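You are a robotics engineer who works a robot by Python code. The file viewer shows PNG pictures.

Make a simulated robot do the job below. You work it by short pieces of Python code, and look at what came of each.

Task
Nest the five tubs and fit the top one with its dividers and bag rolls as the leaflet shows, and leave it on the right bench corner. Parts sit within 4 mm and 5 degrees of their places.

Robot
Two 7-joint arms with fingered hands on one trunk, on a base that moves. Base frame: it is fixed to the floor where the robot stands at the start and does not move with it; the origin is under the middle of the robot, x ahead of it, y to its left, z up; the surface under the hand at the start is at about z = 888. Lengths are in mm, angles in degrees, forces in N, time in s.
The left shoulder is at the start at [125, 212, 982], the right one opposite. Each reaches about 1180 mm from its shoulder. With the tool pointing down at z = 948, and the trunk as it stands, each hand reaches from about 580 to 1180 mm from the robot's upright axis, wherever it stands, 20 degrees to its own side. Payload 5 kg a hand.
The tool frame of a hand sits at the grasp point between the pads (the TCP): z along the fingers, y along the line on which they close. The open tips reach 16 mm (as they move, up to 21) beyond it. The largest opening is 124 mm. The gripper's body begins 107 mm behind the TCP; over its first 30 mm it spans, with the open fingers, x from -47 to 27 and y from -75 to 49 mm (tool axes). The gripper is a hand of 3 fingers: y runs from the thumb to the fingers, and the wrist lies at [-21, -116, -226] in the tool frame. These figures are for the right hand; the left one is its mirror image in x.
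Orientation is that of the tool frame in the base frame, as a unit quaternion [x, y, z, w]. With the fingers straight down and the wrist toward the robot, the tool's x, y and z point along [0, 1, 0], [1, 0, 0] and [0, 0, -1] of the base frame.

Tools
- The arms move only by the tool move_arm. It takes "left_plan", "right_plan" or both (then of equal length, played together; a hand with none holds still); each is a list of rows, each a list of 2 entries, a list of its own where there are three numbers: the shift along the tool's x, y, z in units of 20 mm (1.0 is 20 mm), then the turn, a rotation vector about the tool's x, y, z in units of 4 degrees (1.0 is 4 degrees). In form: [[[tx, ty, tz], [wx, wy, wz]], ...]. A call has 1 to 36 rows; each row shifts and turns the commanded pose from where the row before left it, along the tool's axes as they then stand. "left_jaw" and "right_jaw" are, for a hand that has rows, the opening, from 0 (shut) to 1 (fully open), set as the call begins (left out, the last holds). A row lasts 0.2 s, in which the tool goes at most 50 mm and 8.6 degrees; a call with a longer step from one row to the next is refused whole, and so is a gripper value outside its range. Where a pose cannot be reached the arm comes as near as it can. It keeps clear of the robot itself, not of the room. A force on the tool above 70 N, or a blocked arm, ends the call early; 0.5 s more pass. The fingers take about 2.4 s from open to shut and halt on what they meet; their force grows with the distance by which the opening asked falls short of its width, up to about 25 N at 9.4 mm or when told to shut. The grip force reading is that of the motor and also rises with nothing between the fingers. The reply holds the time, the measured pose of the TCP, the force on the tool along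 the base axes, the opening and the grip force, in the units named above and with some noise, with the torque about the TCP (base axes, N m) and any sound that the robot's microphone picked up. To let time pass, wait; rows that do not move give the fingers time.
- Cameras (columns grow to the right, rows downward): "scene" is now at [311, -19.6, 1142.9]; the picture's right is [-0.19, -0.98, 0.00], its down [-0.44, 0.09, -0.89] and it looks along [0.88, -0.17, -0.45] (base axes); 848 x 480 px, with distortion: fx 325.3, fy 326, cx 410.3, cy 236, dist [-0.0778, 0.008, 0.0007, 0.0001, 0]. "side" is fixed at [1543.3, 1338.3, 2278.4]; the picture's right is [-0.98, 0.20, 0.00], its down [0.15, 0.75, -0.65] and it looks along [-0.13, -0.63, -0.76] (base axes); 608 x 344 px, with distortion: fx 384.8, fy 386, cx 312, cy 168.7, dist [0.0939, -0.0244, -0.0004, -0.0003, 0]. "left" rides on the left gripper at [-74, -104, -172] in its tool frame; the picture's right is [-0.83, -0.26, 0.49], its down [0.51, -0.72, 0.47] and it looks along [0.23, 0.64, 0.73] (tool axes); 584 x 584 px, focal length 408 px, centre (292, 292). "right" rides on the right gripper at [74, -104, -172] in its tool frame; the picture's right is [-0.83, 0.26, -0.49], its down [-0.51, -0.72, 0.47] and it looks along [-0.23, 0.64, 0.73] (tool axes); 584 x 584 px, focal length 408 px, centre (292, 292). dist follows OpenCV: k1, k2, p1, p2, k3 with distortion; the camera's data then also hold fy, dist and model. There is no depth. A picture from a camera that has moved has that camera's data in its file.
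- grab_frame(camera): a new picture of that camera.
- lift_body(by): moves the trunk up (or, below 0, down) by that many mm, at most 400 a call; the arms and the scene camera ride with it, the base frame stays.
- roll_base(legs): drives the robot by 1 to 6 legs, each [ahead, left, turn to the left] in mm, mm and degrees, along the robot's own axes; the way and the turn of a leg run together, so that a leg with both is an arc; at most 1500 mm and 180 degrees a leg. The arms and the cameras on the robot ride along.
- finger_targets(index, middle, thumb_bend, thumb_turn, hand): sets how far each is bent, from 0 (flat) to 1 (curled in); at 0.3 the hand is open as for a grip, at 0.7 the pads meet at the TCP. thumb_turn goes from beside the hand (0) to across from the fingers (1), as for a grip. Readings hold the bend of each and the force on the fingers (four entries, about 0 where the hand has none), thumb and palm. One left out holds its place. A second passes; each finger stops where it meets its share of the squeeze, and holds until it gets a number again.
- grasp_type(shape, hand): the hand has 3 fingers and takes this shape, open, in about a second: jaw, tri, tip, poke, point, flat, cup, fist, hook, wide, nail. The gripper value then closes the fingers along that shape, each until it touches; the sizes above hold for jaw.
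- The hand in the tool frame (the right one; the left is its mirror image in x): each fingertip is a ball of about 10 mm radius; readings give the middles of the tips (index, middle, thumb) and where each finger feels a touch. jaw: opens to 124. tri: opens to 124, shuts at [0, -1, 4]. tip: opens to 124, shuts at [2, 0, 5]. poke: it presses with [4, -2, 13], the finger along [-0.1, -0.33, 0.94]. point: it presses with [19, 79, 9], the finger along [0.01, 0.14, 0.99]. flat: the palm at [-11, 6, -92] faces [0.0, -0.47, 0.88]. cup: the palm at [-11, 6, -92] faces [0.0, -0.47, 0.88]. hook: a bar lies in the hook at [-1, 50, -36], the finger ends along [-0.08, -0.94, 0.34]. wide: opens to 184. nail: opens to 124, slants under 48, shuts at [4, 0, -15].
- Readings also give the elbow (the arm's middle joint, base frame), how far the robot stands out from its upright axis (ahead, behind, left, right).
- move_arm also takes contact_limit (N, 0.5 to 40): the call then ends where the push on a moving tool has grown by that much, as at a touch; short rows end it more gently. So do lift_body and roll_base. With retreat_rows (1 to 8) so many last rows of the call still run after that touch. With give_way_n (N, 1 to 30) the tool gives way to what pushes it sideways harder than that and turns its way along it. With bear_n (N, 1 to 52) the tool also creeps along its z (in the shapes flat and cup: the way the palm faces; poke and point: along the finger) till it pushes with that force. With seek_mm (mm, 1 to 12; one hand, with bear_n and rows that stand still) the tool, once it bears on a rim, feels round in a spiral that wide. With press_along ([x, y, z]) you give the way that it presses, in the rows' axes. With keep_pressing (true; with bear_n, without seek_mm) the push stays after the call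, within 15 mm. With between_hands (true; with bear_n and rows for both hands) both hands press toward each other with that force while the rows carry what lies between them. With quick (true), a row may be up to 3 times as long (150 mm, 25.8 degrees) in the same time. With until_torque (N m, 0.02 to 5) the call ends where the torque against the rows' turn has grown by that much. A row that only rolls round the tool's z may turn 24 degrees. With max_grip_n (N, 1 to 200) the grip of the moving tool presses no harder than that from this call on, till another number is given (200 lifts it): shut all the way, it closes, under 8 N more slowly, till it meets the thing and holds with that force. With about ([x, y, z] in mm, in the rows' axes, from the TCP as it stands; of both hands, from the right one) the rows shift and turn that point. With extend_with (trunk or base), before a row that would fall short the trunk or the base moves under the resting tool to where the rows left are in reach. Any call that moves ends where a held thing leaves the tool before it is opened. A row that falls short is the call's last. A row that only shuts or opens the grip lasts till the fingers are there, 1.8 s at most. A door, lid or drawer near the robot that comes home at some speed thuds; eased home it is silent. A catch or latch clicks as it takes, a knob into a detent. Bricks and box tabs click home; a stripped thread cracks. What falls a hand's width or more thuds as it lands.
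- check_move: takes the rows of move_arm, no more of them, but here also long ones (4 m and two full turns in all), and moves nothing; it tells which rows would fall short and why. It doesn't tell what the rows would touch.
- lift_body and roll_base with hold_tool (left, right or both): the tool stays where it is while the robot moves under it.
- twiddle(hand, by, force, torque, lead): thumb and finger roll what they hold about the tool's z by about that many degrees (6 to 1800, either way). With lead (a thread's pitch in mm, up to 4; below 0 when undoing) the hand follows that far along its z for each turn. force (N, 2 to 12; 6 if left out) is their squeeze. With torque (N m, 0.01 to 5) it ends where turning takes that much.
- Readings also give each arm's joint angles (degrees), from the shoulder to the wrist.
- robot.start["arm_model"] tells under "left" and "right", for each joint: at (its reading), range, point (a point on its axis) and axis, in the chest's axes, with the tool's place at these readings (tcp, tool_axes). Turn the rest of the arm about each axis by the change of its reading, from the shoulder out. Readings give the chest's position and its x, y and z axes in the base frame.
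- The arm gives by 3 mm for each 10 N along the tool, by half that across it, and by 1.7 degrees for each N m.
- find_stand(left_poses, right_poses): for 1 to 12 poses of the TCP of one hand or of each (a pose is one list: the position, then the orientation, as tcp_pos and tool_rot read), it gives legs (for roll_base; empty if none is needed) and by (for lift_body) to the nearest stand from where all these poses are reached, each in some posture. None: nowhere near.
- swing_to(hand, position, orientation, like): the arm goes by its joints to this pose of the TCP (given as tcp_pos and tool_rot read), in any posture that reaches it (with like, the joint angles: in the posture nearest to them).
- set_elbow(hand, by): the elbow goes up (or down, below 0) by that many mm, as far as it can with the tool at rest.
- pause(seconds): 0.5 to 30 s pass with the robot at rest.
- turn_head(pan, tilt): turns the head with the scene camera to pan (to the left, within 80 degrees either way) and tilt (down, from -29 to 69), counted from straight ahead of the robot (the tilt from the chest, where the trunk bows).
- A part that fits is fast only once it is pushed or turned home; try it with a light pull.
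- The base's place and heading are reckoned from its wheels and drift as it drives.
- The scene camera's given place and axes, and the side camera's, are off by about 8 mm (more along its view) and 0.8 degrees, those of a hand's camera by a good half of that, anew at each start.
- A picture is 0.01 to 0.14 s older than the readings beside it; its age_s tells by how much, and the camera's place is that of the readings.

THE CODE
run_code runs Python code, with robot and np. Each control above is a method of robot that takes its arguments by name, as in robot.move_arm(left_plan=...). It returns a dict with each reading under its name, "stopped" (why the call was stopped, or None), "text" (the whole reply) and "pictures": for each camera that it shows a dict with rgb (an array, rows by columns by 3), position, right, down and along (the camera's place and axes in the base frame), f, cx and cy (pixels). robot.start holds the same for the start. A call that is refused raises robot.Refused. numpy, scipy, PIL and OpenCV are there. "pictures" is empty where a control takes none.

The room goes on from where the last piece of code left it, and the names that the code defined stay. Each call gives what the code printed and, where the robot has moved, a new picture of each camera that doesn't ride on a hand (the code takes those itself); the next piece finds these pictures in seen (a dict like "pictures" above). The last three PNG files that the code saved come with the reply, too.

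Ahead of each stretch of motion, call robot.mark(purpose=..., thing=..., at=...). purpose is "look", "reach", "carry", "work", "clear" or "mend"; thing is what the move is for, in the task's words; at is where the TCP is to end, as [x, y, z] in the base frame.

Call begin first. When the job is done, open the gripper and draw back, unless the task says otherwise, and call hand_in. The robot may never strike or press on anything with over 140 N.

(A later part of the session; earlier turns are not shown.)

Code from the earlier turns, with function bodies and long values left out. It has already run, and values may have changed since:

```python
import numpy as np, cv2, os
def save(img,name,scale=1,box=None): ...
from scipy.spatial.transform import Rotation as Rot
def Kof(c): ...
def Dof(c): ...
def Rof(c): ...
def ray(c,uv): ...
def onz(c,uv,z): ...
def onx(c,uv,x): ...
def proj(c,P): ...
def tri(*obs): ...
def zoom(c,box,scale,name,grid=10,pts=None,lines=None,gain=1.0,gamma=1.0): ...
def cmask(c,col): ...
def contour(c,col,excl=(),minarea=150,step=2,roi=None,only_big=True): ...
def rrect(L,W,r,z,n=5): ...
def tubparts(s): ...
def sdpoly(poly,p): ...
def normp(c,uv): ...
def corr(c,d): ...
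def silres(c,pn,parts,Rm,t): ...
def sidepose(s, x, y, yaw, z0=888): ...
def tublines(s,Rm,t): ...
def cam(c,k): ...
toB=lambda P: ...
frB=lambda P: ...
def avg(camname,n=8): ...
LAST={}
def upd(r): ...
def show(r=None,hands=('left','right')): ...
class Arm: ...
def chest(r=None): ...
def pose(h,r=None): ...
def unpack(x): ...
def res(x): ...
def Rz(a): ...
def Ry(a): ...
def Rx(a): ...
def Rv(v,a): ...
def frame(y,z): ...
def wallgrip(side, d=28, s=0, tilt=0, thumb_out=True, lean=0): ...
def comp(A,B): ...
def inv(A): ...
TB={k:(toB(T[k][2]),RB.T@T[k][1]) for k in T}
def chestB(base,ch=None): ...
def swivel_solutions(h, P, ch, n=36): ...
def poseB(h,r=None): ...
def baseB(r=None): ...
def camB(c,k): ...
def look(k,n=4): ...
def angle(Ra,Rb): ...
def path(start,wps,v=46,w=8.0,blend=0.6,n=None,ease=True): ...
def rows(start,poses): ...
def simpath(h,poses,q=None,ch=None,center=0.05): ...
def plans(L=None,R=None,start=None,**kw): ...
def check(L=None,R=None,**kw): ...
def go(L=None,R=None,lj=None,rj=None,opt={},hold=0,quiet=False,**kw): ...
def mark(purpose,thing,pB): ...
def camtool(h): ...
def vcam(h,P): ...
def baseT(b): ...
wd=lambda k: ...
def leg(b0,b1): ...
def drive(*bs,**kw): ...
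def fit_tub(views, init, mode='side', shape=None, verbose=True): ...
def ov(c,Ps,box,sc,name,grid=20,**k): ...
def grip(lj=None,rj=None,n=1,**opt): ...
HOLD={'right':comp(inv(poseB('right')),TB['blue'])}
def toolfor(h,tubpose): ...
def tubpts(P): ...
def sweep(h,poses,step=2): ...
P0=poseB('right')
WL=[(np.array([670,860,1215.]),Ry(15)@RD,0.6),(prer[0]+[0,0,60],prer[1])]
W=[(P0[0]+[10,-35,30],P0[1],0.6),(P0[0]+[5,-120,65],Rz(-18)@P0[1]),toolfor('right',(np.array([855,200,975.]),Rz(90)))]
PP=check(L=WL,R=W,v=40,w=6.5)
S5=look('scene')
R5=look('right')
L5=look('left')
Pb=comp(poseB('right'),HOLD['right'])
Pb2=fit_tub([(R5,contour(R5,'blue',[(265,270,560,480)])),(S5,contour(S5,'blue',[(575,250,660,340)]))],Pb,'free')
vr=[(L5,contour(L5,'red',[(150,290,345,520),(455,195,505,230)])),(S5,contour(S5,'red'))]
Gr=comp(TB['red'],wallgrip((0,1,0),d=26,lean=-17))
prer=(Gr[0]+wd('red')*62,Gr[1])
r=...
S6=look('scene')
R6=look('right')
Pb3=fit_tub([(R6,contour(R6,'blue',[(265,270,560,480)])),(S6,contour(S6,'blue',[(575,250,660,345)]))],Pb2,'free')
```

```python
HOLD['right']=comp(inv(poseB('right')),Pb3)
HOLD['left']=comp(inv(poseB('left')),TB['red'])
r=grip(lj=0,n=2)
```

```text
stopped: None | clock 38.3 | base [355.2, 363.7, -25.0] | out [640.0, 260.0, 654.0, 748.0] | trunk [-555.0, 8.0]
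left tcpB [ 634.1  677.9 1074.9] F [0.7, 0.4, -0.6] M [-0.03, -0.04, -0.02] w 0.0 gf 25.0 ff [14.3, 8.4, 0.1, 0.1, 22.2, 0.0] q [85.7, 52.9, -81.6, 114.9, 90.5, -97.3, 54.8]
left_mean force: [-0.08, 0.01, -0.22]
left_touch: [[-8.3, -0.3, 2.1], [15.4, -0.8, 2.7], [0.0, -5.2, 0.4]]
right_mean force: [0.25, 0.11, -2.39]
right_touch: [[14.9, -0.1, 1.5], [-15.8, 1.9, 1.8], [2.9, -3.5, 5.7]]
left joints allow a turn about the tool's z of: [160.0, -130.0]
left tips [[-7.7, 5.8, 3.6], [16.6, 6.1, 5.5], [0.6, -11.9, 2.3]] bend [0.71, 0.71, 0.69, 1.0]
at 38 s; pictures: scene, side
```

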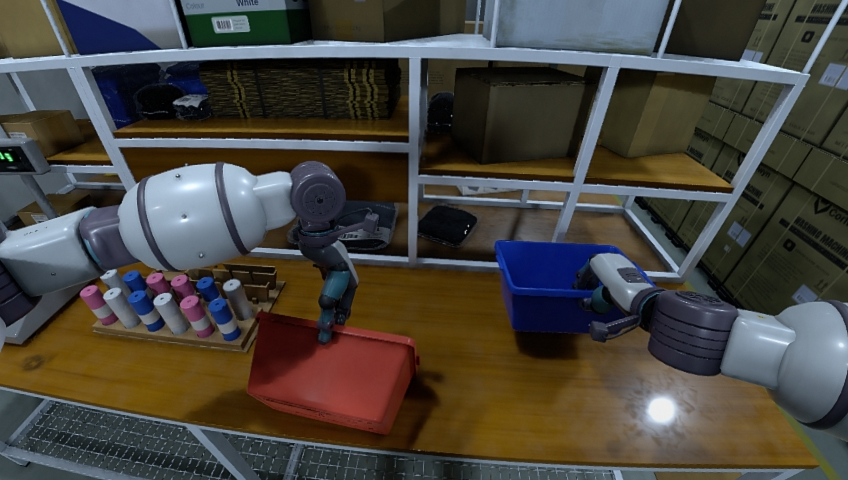

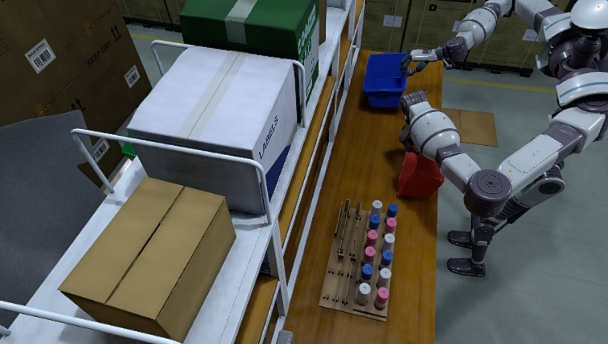

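```python
import time
Pp=Pb2
for i in range(8):
    g=robot.grab_frame(camera='right'); c=camB(g['pictures']['right'],'right')
    Pp=fit_tub([(c,contour(c,'blue',[(265,270,560,480)],step=6))],Pp,'free',verbose=False)
    print(g['taken'],g['text'][:60].replace('\n',' '),inv(comp(inv(poseB('right')),Pp))[0],np.degrees(Rot.from_matrix(Pp[1]@Rz(-90)).as_rotvec()))
```

```text
taken [  1.1  90.4 111.7] [0.7 9.4 3.8]
 taken [-22.  116.3 100.5] [-7.3 24.6 -4.8]
 taken [-22.  116.3 100.5] [-7.3 24.6 -4.8]
 taken [-27.8 125.8 103.5] [-8.  25.5 -5.9]
 taken [-26.1 123.4 102.8] [-7.8 25.3 -5.5]
 taken [-26.  123.4 102.8] [-7.8 25.3 -5.5]
 taken [-26.  123.4 102.8] [-7.8 25.3 -5.5]
 taken [-26.  123.4 102.8] [-7.8 25.3 -5.5]
at 38 s; pictures: none, as the robot has not moved
```

```python
GH=wallgrip((0,1,0),d=26,lean=-24.5)   # pose of tool on a hanging tub
print(GH[0])
def upright(u,v,z,yaw=90): return np.array([u,v,z],float),Rz(yaw)
PL=poseB('left')
WL=[(PL[0]+[15,-5,45],PL[1],0.6),(PL[0]+[60,-15,75],Ry(-20)@PL[1]),comp(upright(850,670,975),GH)]
WR=[comp(upright(850,280,975),GH)]
PP=check(L=WL,R=WR,v=40,w=6.5)
sweep('left',PP['left'],3)
mark('carry','red tub',WL[-1][0])
r=go(L=WL,R=WR,v=40,w=6.5)
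HOLD={'left':inv(GH),'right':inv(GH)}
print(r['left_fingertips'],r['right_fingertips'],r['left_elbow'],r['right_elbow'])
S5=look('scene'); R5=look('right'); L5=look('left')
ov(S5,[comp(poseB(h),HOLD[h]) for h in HOLD],(200,140,700,440),3.5,'a.png'); ov(L5,[comp(poseB('left'),HOLD['left'])],(0,0,584,584),1.5,'c.png',50)
```

```text
[  0.   93.7 111.7]
16 rows: every row is in reach
left fingertips at the last pose, as now bent (base frame): [[974.0, 271.0, 1088.0], [985.0, 292.0, 1087.0], [964.0, 284.0, 1080.0]]
right fingertips at the last pose, as now bent (base frame): [[816.0, -61.0, 1086.0], [805.0, -89.0, 1087.0], [798.0, -67.0, 1077.0]]
[ 638.1  676.6 1087.1] min [523.8 516.9 899.9] max [ 723.8  826.6 1102.4]
[ 670.1  668.3 1133.9] min [565.7 508.6 937.7] max [ 784.2  818.3 1153.6]
[ 702.5  663.9 1141.3] min [627.4 503.8 942.4] max [ 863.6  814.3 1168.1]
[ 721.5  666.  1122. ] min [683.9 506.7 943.8] max [ 911.5  817.2 1150. ]
[ 740.5  668.2 1102.7] min [729.  511.6 965.6] max [ 939.6  820.  1128. ]
[ 756.3  670.  1086.7] min [743.8 517.2 978.2] max [ 948.8  822.2 1133.2]
[ 756.3  670.  1086.7] min [743.8 517.2 978.2] max [ 948.8  822.2 1133.2]
stopped: None | clock 42.0 | base [355.2, 363.7, -25.0] | out [631.0, 260.0, 698.0, 711.0] | trunk [-555.0, 8.0]
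left tcpB [ 758.   669.7 1087.6] F [-0.4, 0.4, -2.5] M [0.06, 0.13, 0.02] w 0.0 gf 24.8 ff [17.8, 8.6, 0.0, 0.0, 26.7, 0.1] q [70.6, 63.0, -86.1, 137.8, -6.8, -73.8, 89.3]
right tcpB [ 758.3  281.3 1086.8] F [-0.3, 0.3, -2.0] M [0.13, 0.19, 0.01] w 0.5 gf 25.2 ff [16.8, 8.3, 0.1, 0.1, 25.5, 0.0] q [81.2, 66.1, -98.6, 138.3, -7.7, -73.3, 96.1]
left_touch: [[-4.8, 0.3, 0.4], [17.1, 0.1, 0.7], [2.1, -3.4, 5.3]]
right_touch: [[10.4, 1.6, 2.1], [-14.8, 1.7, 0.9], [2.6, -3.3, 6.3]]
left joints allow a turn about the tool's z of: [90.0, -50.0]
right joints allow a turn about the tool's z of: [70.0, -80.0]
left 16 rows, err [ 1.6 -0.3  0.9] 0.7
right 16 rows, err [2.  1.3 0.1] 0.3
[[-4.4, 5.5, 4.1], [16.6, 4.9, 3.9], [1.5, -11.9, 2.1]] [[9.0, 8.7, 4.1], [-13.7, 8.1, 4.5], [2.3, -9.7, 2.7]] [819.4, 835.2, 1258.3] [292.2, -303.5, 1301.7]
at 42 s; pictures: scene, side, a.png, c.png
```

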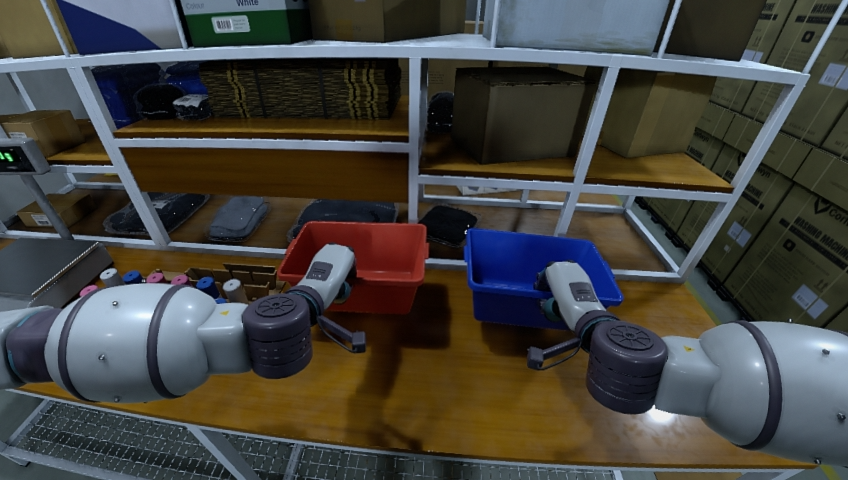

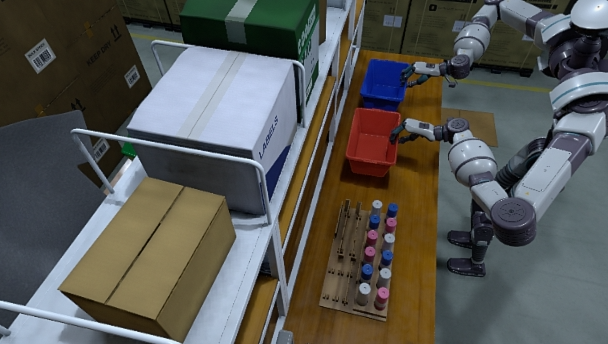

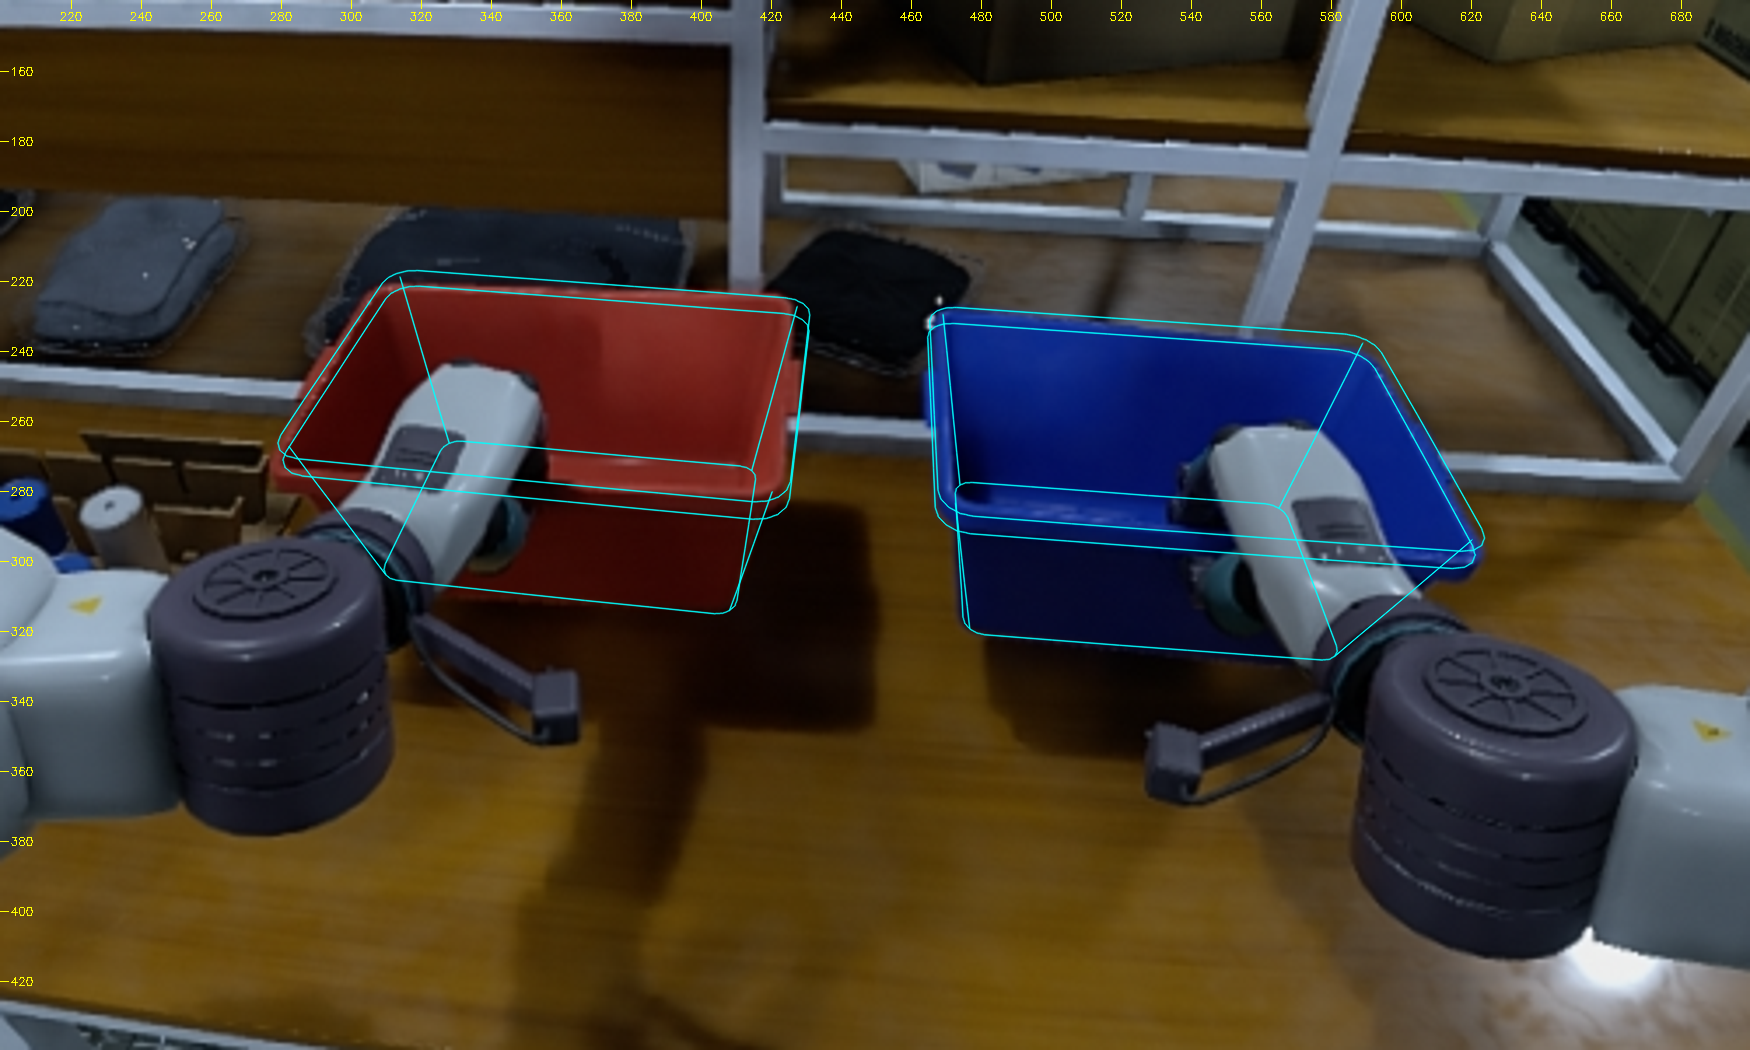

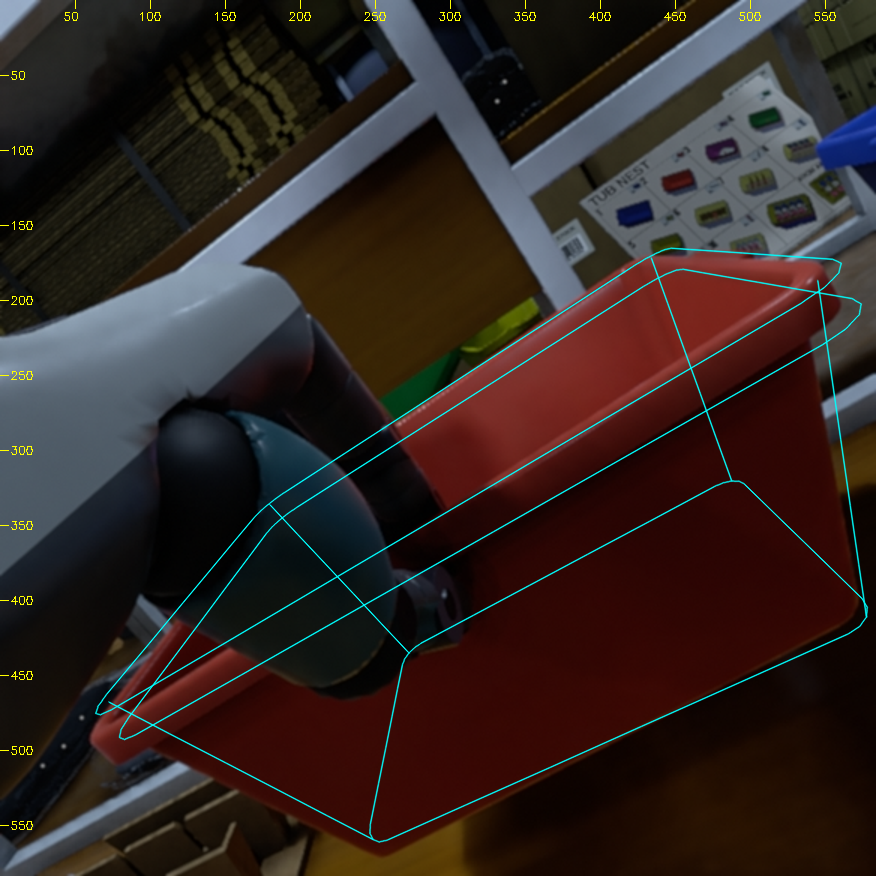

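```python
mark('carry','blue and red tubs',poseB('right')[0])
r=upd(robot.set_elbow(hand='right',by=-385)); show(r); print(r['right_elbow'])
r=upd(robot.set_elbow(hand='left',by=-345)); show(r); print(r['left_elbow'])
```

```text
stopped: None | clock 46.5 | base [355.2, 363.7, -25.0] | out [630.0, 260.0, 698.0, 432.0] | trunk [-555.0, 8.0]
left tcpB [ 758.1  669.3 1087.6] F [-0.1, 0.4, -1.1] M [0.12, 0.24, 0.01] w 0.0 gf 25.1 ff [14.7, 8.6, 0.1, 0.0, 23.8, 0.1] q [70.6, 63.2, -85.9, 138.0, -7.1, -73.7, 89.8]
right tcpB [ 758.4  280.9 1086.8] F [-0.2, -0.7, -2.5] M [0.11, 0.21, -0.04] w 0.1 gf 25.6 ff [17.1, 8.0, 0.0, 0.0, 25.4, 0.0] q [10.2, 18.1, -6.4, 138.5, -1.0, -66.7, 19.5]
left_touch: [[-5.0, 1.0, 1.7], [15.8, -2.1, 0.6], [0.9, -4.8, 5.9]]
right_touch: [[6.3, 2.2, 1.5], [-15.0, 0.4, 1.6], [-0.6, -3.4, 6.3]]
[254.1, 20.7, 917.8]
stopped: None | clock 50.5 | base [355.2, 363.7, -25.0] | out [629.0, 260.0, 405.0, 432.0] | trunk [-555.0, 8.0]
left tcpB [ 757.9  669.8 1087.5] F [-0.3, 0.1, -3.0] M [0.07, 0.18, -0.01] w 0.0 gf 24.8 ff [17.2, 7.9, 0.0, 0.1, 24.6, 0.0] q [11.5, 15.1, -8.8, 138.0, -2.7, -67.5, 17.8]
right tcpB [ 758.3  281.6 1086.8] F [1.1, 0.9, -1.7] M [0.1, 0.17, 0.04] w 0.1 gf 24.9 ff [16.3, 8.1, 0.0, 0.0, 24.9, 0.0] q [10.1, 18.1, -6.4, 138.5, -1.0, -66.6, 19.6]
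left_touch: [[-3.3, -0.5, 1.4], [13.9, 0.0, 2.4], [1.7, -4.2, 6.1]]
right_touch: [[8.1, 1.6, 2.0], [-15.0, 1.5, 1.0], [0.0, -2.6, 5.7]]
[552.3, 639.3, 911.3]
at 51 s; pictures: scene, side
```

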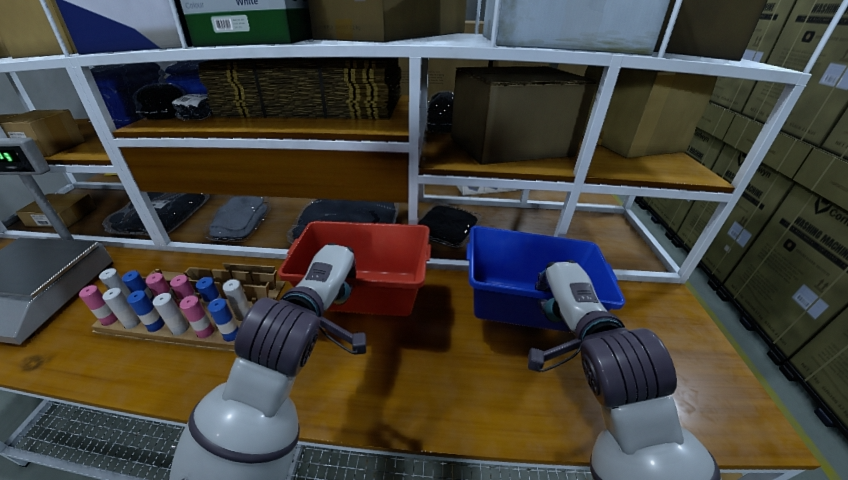

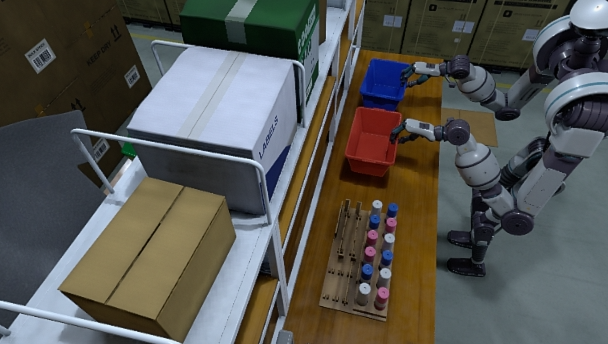

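```python
mark('carry','blue and red tubs',[740,-1080,1087])
r=drive(np.array([140,-880,0.]))
S7=look('scene'); D7=look('side')
zoom(S7,(0,0,848,480),2,'a.png',50,gamma=0.75)
```

```text
stopped: None | clock 62.4 | base [-249.4, -858.1, -25.6] | out [629.0, 260.0, 405.0, 432.0] | trunk [-555.0, 9.0]
left tcpB [ 740.9 -702.1 1087.3] F [-0.6, 0.1, -3.0] M [0.12, 0.21, -0.03] w 0.0 gf 24.7 ff [17.2, 7.3, 0.0, 0.0, 25.3, 0.1] q [11.5, 15.1, -8.8, 138.0, -2.8, -67.5, 17.9]
right tcpB [  736.7 -1090.5  1085.1] F [0.9, -0.5, -2.0] M [0.07, 0.2, 0.01] w 0.1 gf 25.1 ff [16.0, 7.3, 0.0, 0.0, 23.9, 0.0] q [10.1, 18.1, -6.5, 138.5, -1.0, -66.6, 19.6]
left_touch: [[-4.1, -0.4, 1.4], [15.7, -1.0, 2.3], [2.3, -3.9, 6.9]]
right_touch: [[8.7, 2.4, 1.8], [-14.6, 0.8, 2.9], [0.1, -2.8, 6.1]]
baseB [ 142.6 -882.2   -0.2] asked [ 140. -880.    0.]
at 62 s; pictures: scene, side, a.png
```

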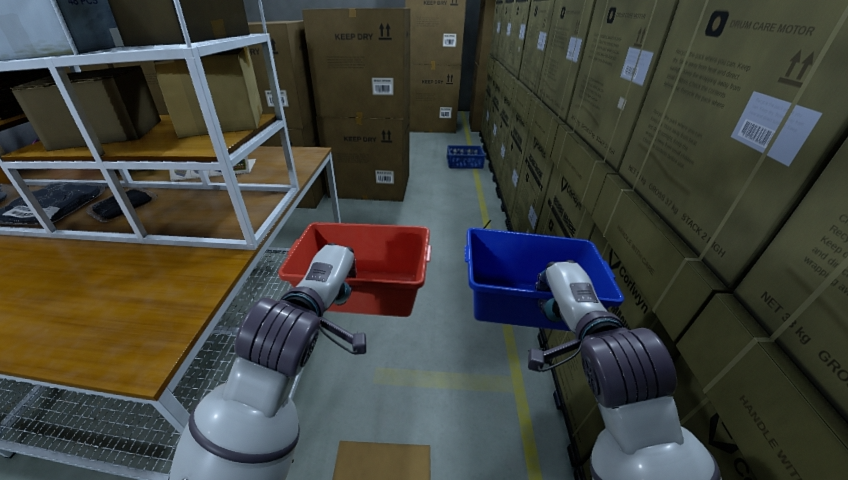

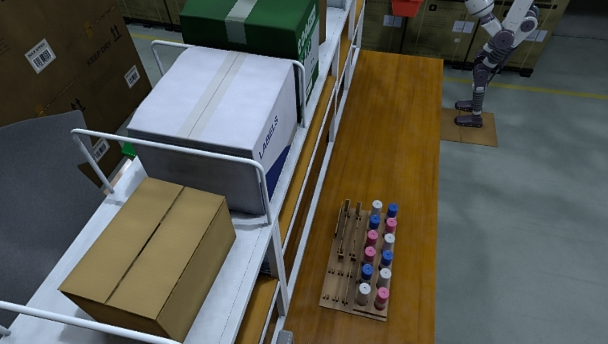

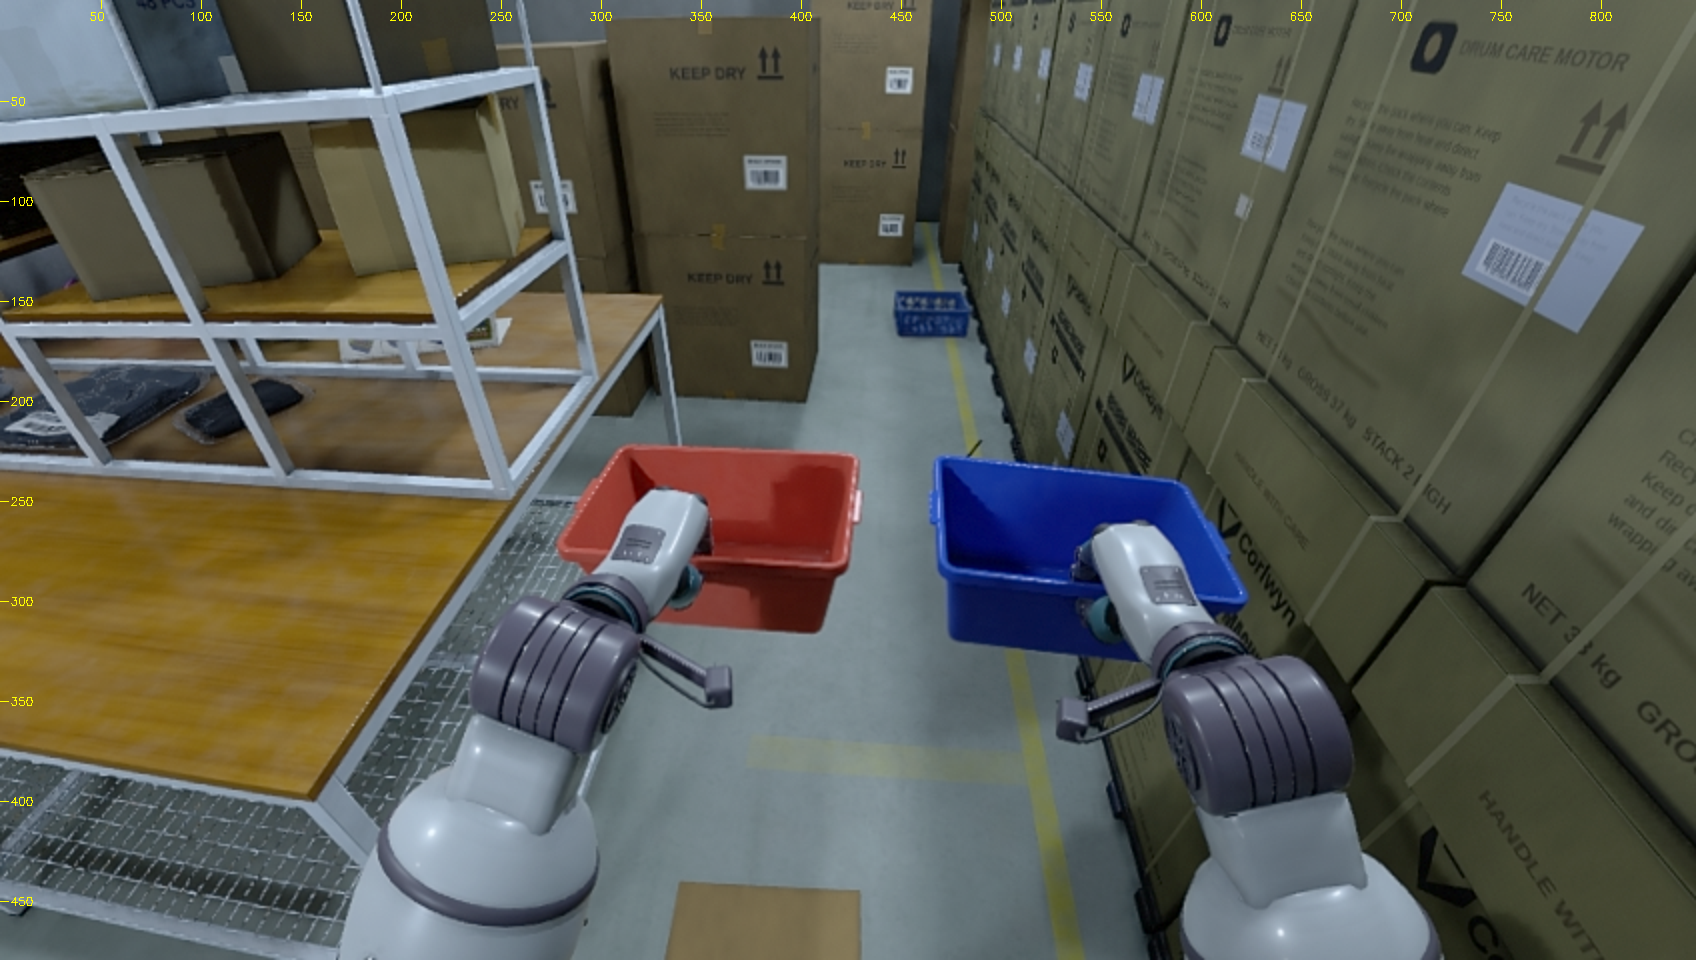

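```python
print('bench',onz(S7,[(157,398),(256,249),(331,147),(0,372),(299,187)],888),sep='\n')
print('bulk',onz(S7,[(403,200),(333,198),(317,207),(298,207),(408,175),(456,132)],0),sep='\n')
print('wall',onz(S7,[(574,474),(556,405),(506,225),(497,192),(482,140)],0),sep='\n')
print('crate',onz(S7,[(448,168),(484,168)],0),'stick',onz(S7,[(484,228),(491,220)],0))
zoom(S7,(250,90,540,260),6,'a.png',20,gamma=0.7)
```

```text
bench
[[ 546.5 -300.3  888. ]
 [1062.1 -279.8  888. ]
 [1993.  -260.2  888. ]
 [ 536.7  145.1  888. ]
 [1504.7 -260.7  888. ]]
bulk
[[ 2983.2  -552.8     0. ]
 [ 2955.4   128.7     0. ]
 [ 2775.5   229.6     0. ]
 [ 2758.9   408.5     0. ]
 [ 3537.8  -546.1     0. ]
 [ 5078.7 -1107.2     0. ]]
wall
[[  789.1 -1516.4     0. ]
 [ 1090.  -1509.9     0. ]
 [ 2649.4 -1481.6     0. ]
 [ 3246.4 -1478.3     0. ]
 [ 4778.9 -1462.9     0. ]]
crate [[ 3772.4  -984.9     0. ]
 [ 3822.4 -1400.9     0. ]] stick [[ 2583.5 -1286.8     0. ]
 [ 2715.3 -1360.      0. ]]
at 62 s; pictures: a.png
```

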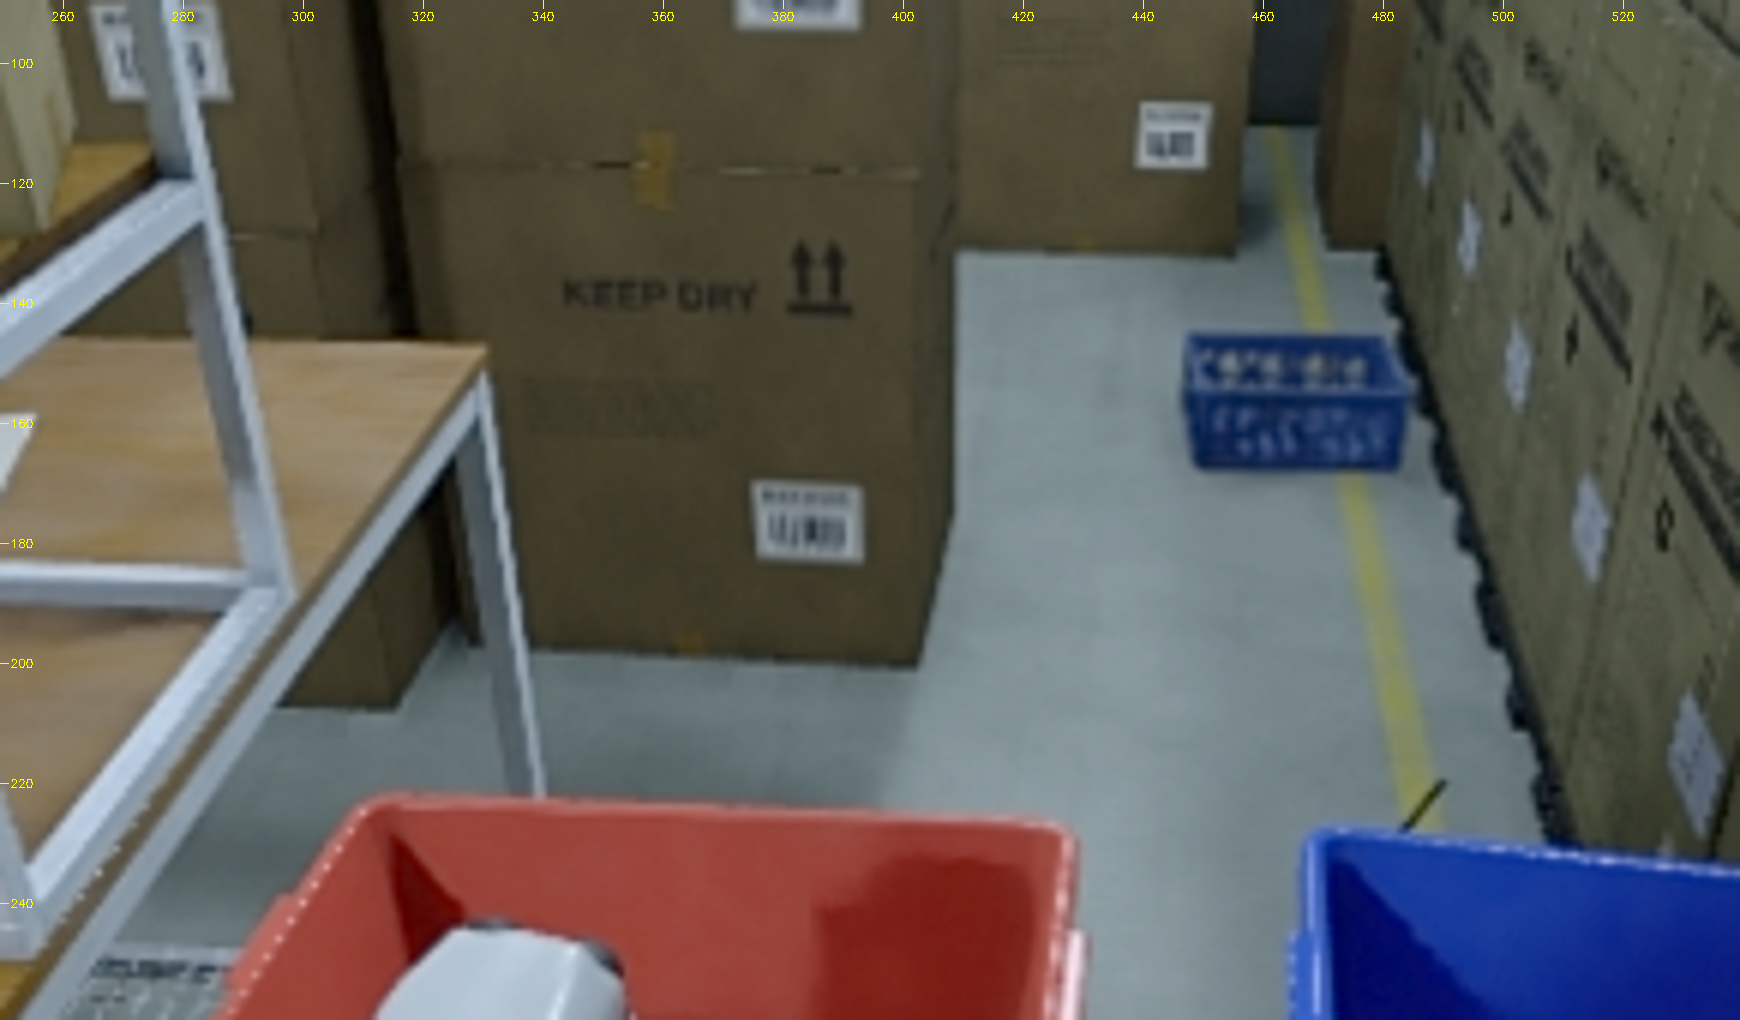

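```python
def rectpts(x0,x1,y0,y1,n=8):
    a=np.linspace(0,1,n)[:,None]; C=np.array([[x0,y0],[x1,y0],[x1,y1],[x0,y1],[x0,y0]],float)
    return np.concatenate([C[i]*(1-a)+C[i+1]*a for i in range(4)])
def boxd(P,b):
    dx=np.maximum(b[0]-P[:,0],P[:,0]-b[1]); dy=np.maximum(b[2]-P[:,1],P[:,1]-b[3])
    return np.where((dx<0)&(dy<0),np.maximum(dx,dy),np.hypot(np.maximum(dx,0),np.maximum(dy,0))).min()
OBS={'bench':(540,1995,-280,2200),'rack':(1055,1505,-280,2200),'leaf':(1500,1680,40,420),'wall':(-2000,5000,-3000,-1490),'bulk1':(2965,3600,-560,200),'bulk2':(2760,3600,200,2000)}
LOW=np.r_[rectpts(-260,200,-230,230),rectpts(0,220,-432,405)]
HIGH=np.r_[rectpts(570,800,-380,380),rectpts(200,570,-330,330)]
def route(bs,high=None,low=None,b0=None):
    high=HIGH if high is None else high; low=LOW if low is None else low
    b=baseB() if b0 is None else b0
    for t in bs:
        L=leg(b,t); m={k:1e9 for k in OBS}
        for f in np.linspace(0,1,25):
            th=L[2]*f; d=Rz(b[2]+th/2)@np.array([L[0]*f,L[1]*f,0])*np.sinc(np.radians(th/2)/np.pi)
            R=Rz(b[2]+th)[:2,:2]; o=b[:2]+d[:2]
            for k,bx in OBS.items():
                P=low if k=='bench' else np.r_[low,high]
                m[k]=min(m[k],boxd(P@R.T+o,bx))
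        print(t,np.round(L),{k:round(v) for k,v in m.items() if v<400}); b=np.array(t,float)
route([(1500,-880,1.5),(2200,-830,75),(2430,-650,135),(2430,-150,181.5),(2400,400,181.5)])
```

```text
(1500, -880, 1.5) [1357.  -13.    2.] {'bench': 189, 'rack': 193, 'wall': 172}
(2200, -830, 75) [ 622. -422.   74.] {'bench': 189, 'rack': 195, 'leaf': 347, 'wall': 129, 'bulk1': 164, 'bulk2': 340}
(2430, -650, 135) [ 120. -281.   60.] {'bench': 233, 'rack': 111, 'leaf': 159, 'wall': 349, 'bulk1': 191, 'bulk2': 229}
(2430, -150, 181.5) [ 190. -477.   46.] {'bench': 204, 'rack': 115, 'leaf': -60, 'bulk1': 150, 'bulk2': 136}
(2400, 400, 181.5) [  16. -551.    0.] {'bench': 174, 'rack': 85, 'leaf': -78, 'bulk1': 269, 'bulk2': 82}
at 62 s; pictures: none, as the robot has not moved
```

```python
bs=[(1500,-870,1.5),(2200,-800,75),(2390,-720,105)]
route(bs)
mark('carry','blue and red tubs',[2400,-100,1087])
r=drive(*[np.array(b,float) for b in bs])
S8=look('scene')
zoom(S8,(0,0,848,480),2,'a.png',50,gamma=0.75)
```

```text
(1500, -870, 1.5) [1358.   -3.    2.] {'bench': 179, 'rack': 185, 'wall': 175}
(2200, -800, 75) [ 636. -406.   74.] {'bench': 179, 'rack': 185, 'leaf': 340, 'wall': 144, 'bulk1': 162, 'bulk2': 311}
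(2390, -720, 105) [  81. -192.   30.] {'bench': 203, 'rack': 311, 'leaf': 161, 'wall': 379, 'bulk1': 165, 'bulk2': 175}
stopped: None | clock 75.2 | base [1916.0, -1618.2, 82.6] | out [629.0, 260.0, 406.0, 431.0] | trunk [-555.0, 9.0]
left tcpB [2069.7 -129.5 1087.9] F [0.3, 0.0, -2.0] M [-0.2, 0.03, 0.01] w 0.0 gf 25.0 ff [16.7, 6.9, 0.0, 0.1, 24.2, 0.0] q [11.5, 15.1, -8.8, 138.0, -2.8, -67.5, 17.9]
right tcpB [2440.3  -12.3 1086.7] F [0.7, 0.1, -2.6] M [-0.2, 0.04, -0.02] w 0.1 gf 24.8 ff [17.8, 7.4, 0.1, 0.1, 25.4, 0.0] q [10.1, 18.1, -6.5, 138.5, -1.0, -66.7, 19.5]
left_touch: [[-4.5, 0.3, 1.6], [15.5, -1.3, 1.8], [1.5, -4.8, 6.3]]
right_touch: [[8.8, 2.1, 1.7], [-15.2, 2.0, 1.6], [0.8, -2.4, 4.9]]
cut short: leg 2
baseB [2424.8 -640.4  108. ] asked [2390. -720.  105.]
at 75 s; pictures: scene, side, a.png
```

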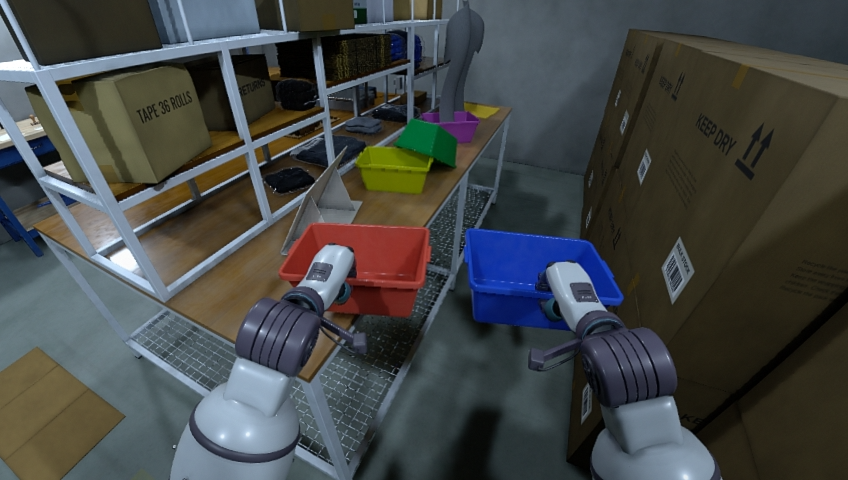

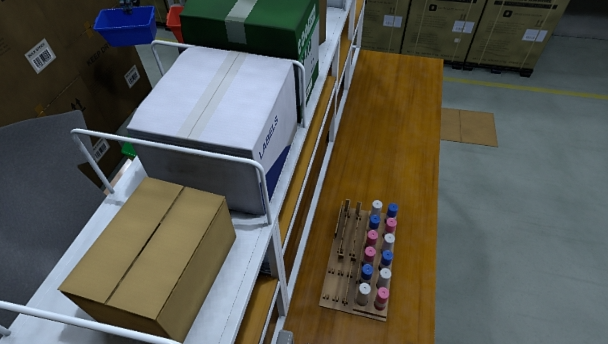

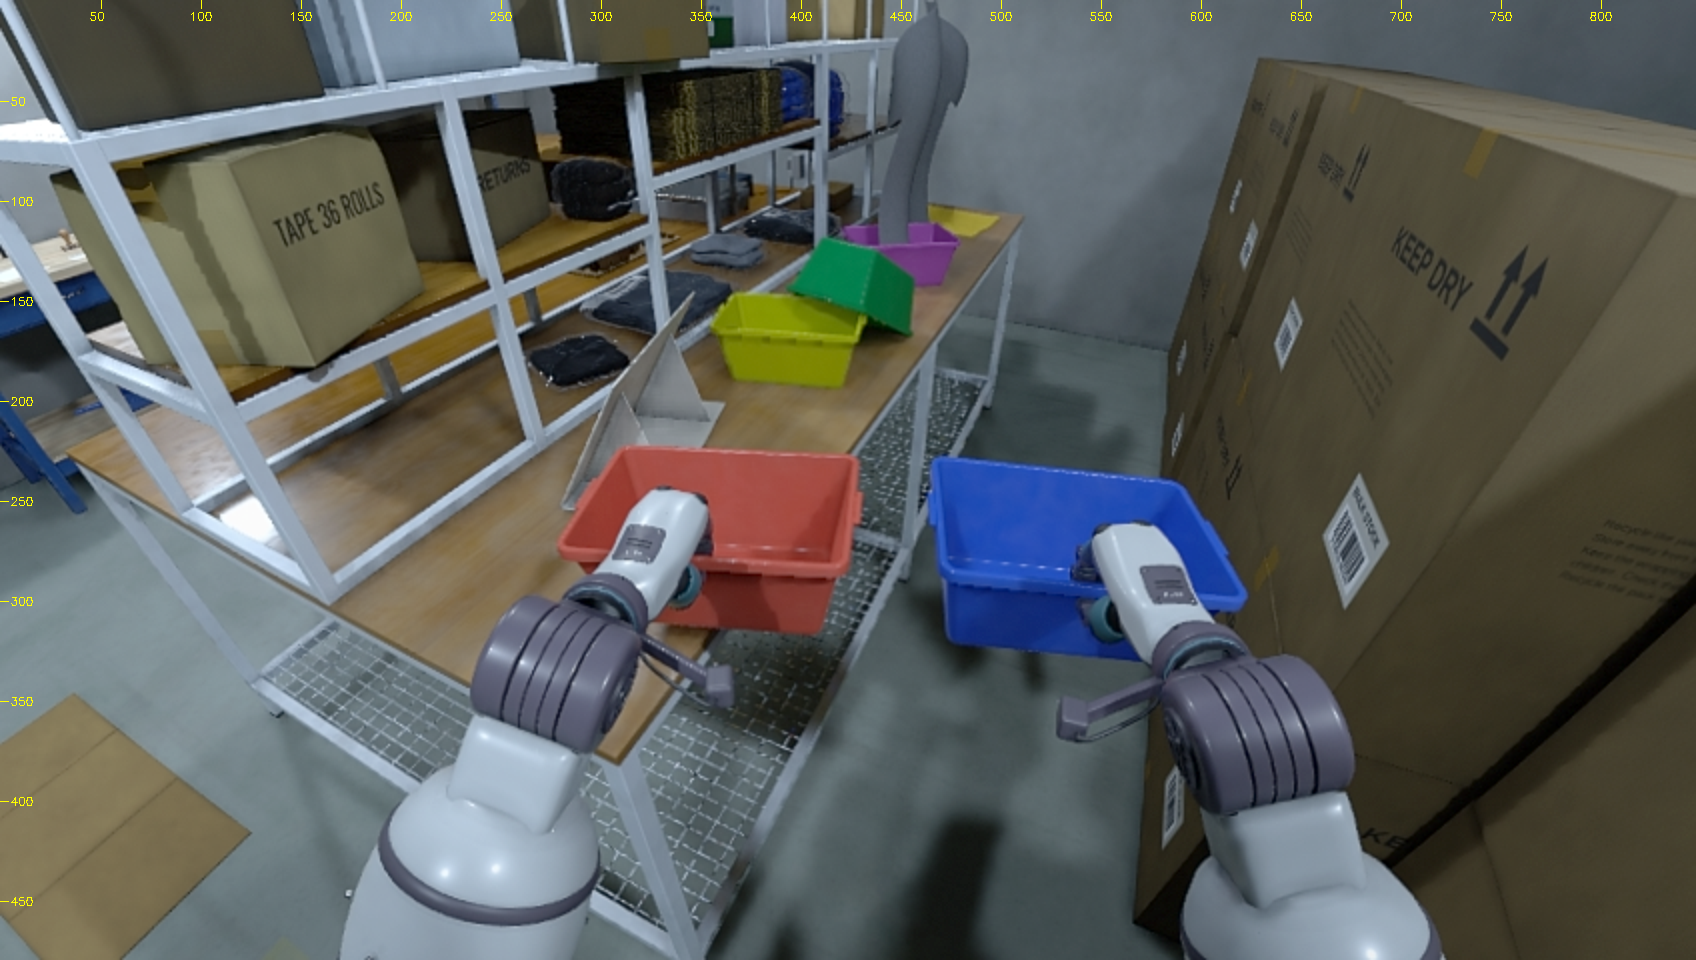

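```python
print(LAST['text'])
zoom(S8,(330,0,540,210),7,'a.png',20,gamma=0.8)
print('bench',onz(S8,[(308,380),(165,303),(511,108),(430,222),(33,230)],888),sep='\n')
print('bulk',onz(S8,[(567,461),(584,176),(588,470)],0),sep='\n')
print('leaf',onz(S8,[(282,254),(362,201),(352,222)],888),sep='\n')
```

```text
clock: 75.2
left_tcp_pos: [1814.3, -1004.4, 1087.9]
left_tool_rot: [0.066, 0.951, 0.303, 0.021]
left_wrist_force: [0.3, 0.0, -2.0]
left_moment: [-0.2, 0.03, 0.01]
left_grip_width: 0.0
left_grip_force: 25.0
left_shape: jaw
left_bend: [0.71, 0.71, 0.69, 1.0]
left_finger forces: [16.7, 6.9, 0.0, 0.1, 24.2, 0.0]
left_fingertips: [[-3.4, 5.7, 4.1], [16.3, 4.5, 5.1], [2.2, -12.4, 3.3]]
left_touch: [[-4.5, 0.3, 1.6], [15.5, -1.3, 1.8], [1.5, -4.8, 6.3]]
left_joint angles: [11.5, 15.1, -8.8, 138.0, -2.8, -67.5, 17.9]
left_elbow: [1598.7, -1509.6, 908.6]
right_tcp_pos: [2199.3, -1057.4, 1086.7]
right_tool_rot: [0.065, 0.951, 0.302, 0.022]
right_wrist_force: [0.7, 0.1, -2.6]
right_moment: [-0.2, 0.04, -0.02]
right_grip_width: 0.1
right_grip_force: 24.8
right_shape: jaw
right_bend: [0.71, 0.7, 0.7, 1.0]
right_finger forces: [17.8, 7.4, 0.1, 0.1, 25.4, 0.0]
right_fingertips: [[7.3, 7.8, 4.4], [-15.0, 8.4, 4.6], [0.5, -10.0, 3.4]]
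right_touch: [[8.8, 2.1, 1.7], [-15.2, 2.0, 1.6], [0.8, -2.4, 4.9]]
right_joint angles: [10.1, 18.1, -6.5, 138.5, -1.0, -66.7, 19.5]
right_elbow: [2280.0, -1611.1, 917.0]
trunk travel left (down, up): [-555.0, 9.0]
robot x, y, heading: [1916.0, -1618.2, 82.6]
stands out: [629.0, 260.0, 406.0, 431.0]
chest position: [1916.6, -1628.4, 1374.2]
chest axes: [[0.1252, 0.9799, -0.1556], [-0.992, 0.1265, -0.001], [0.0187, 0.1544, 0.9878]]
head pan, tilt: [5.0, 36.0]
cut short: leg 2
bench
[[2019.8 -262.   888. ]
 [1510.7 -252.3  888. ]
 [2048.  2239.   888. ]
 [2041.1  429.6  888. ]
 [ 627.5 -252.7  888. ]]
bulk
[[2797.5  213.5    0. ]
 [2861.9 3311.2    0. ]
 [2885.5  209.1    0. ]]
leaf
[[1668.6   57.7  888. ]
 [1732.6  461.1  888. ]
 [1778.   311.8  888. ]]
at 75 s; pictures: a.png
```

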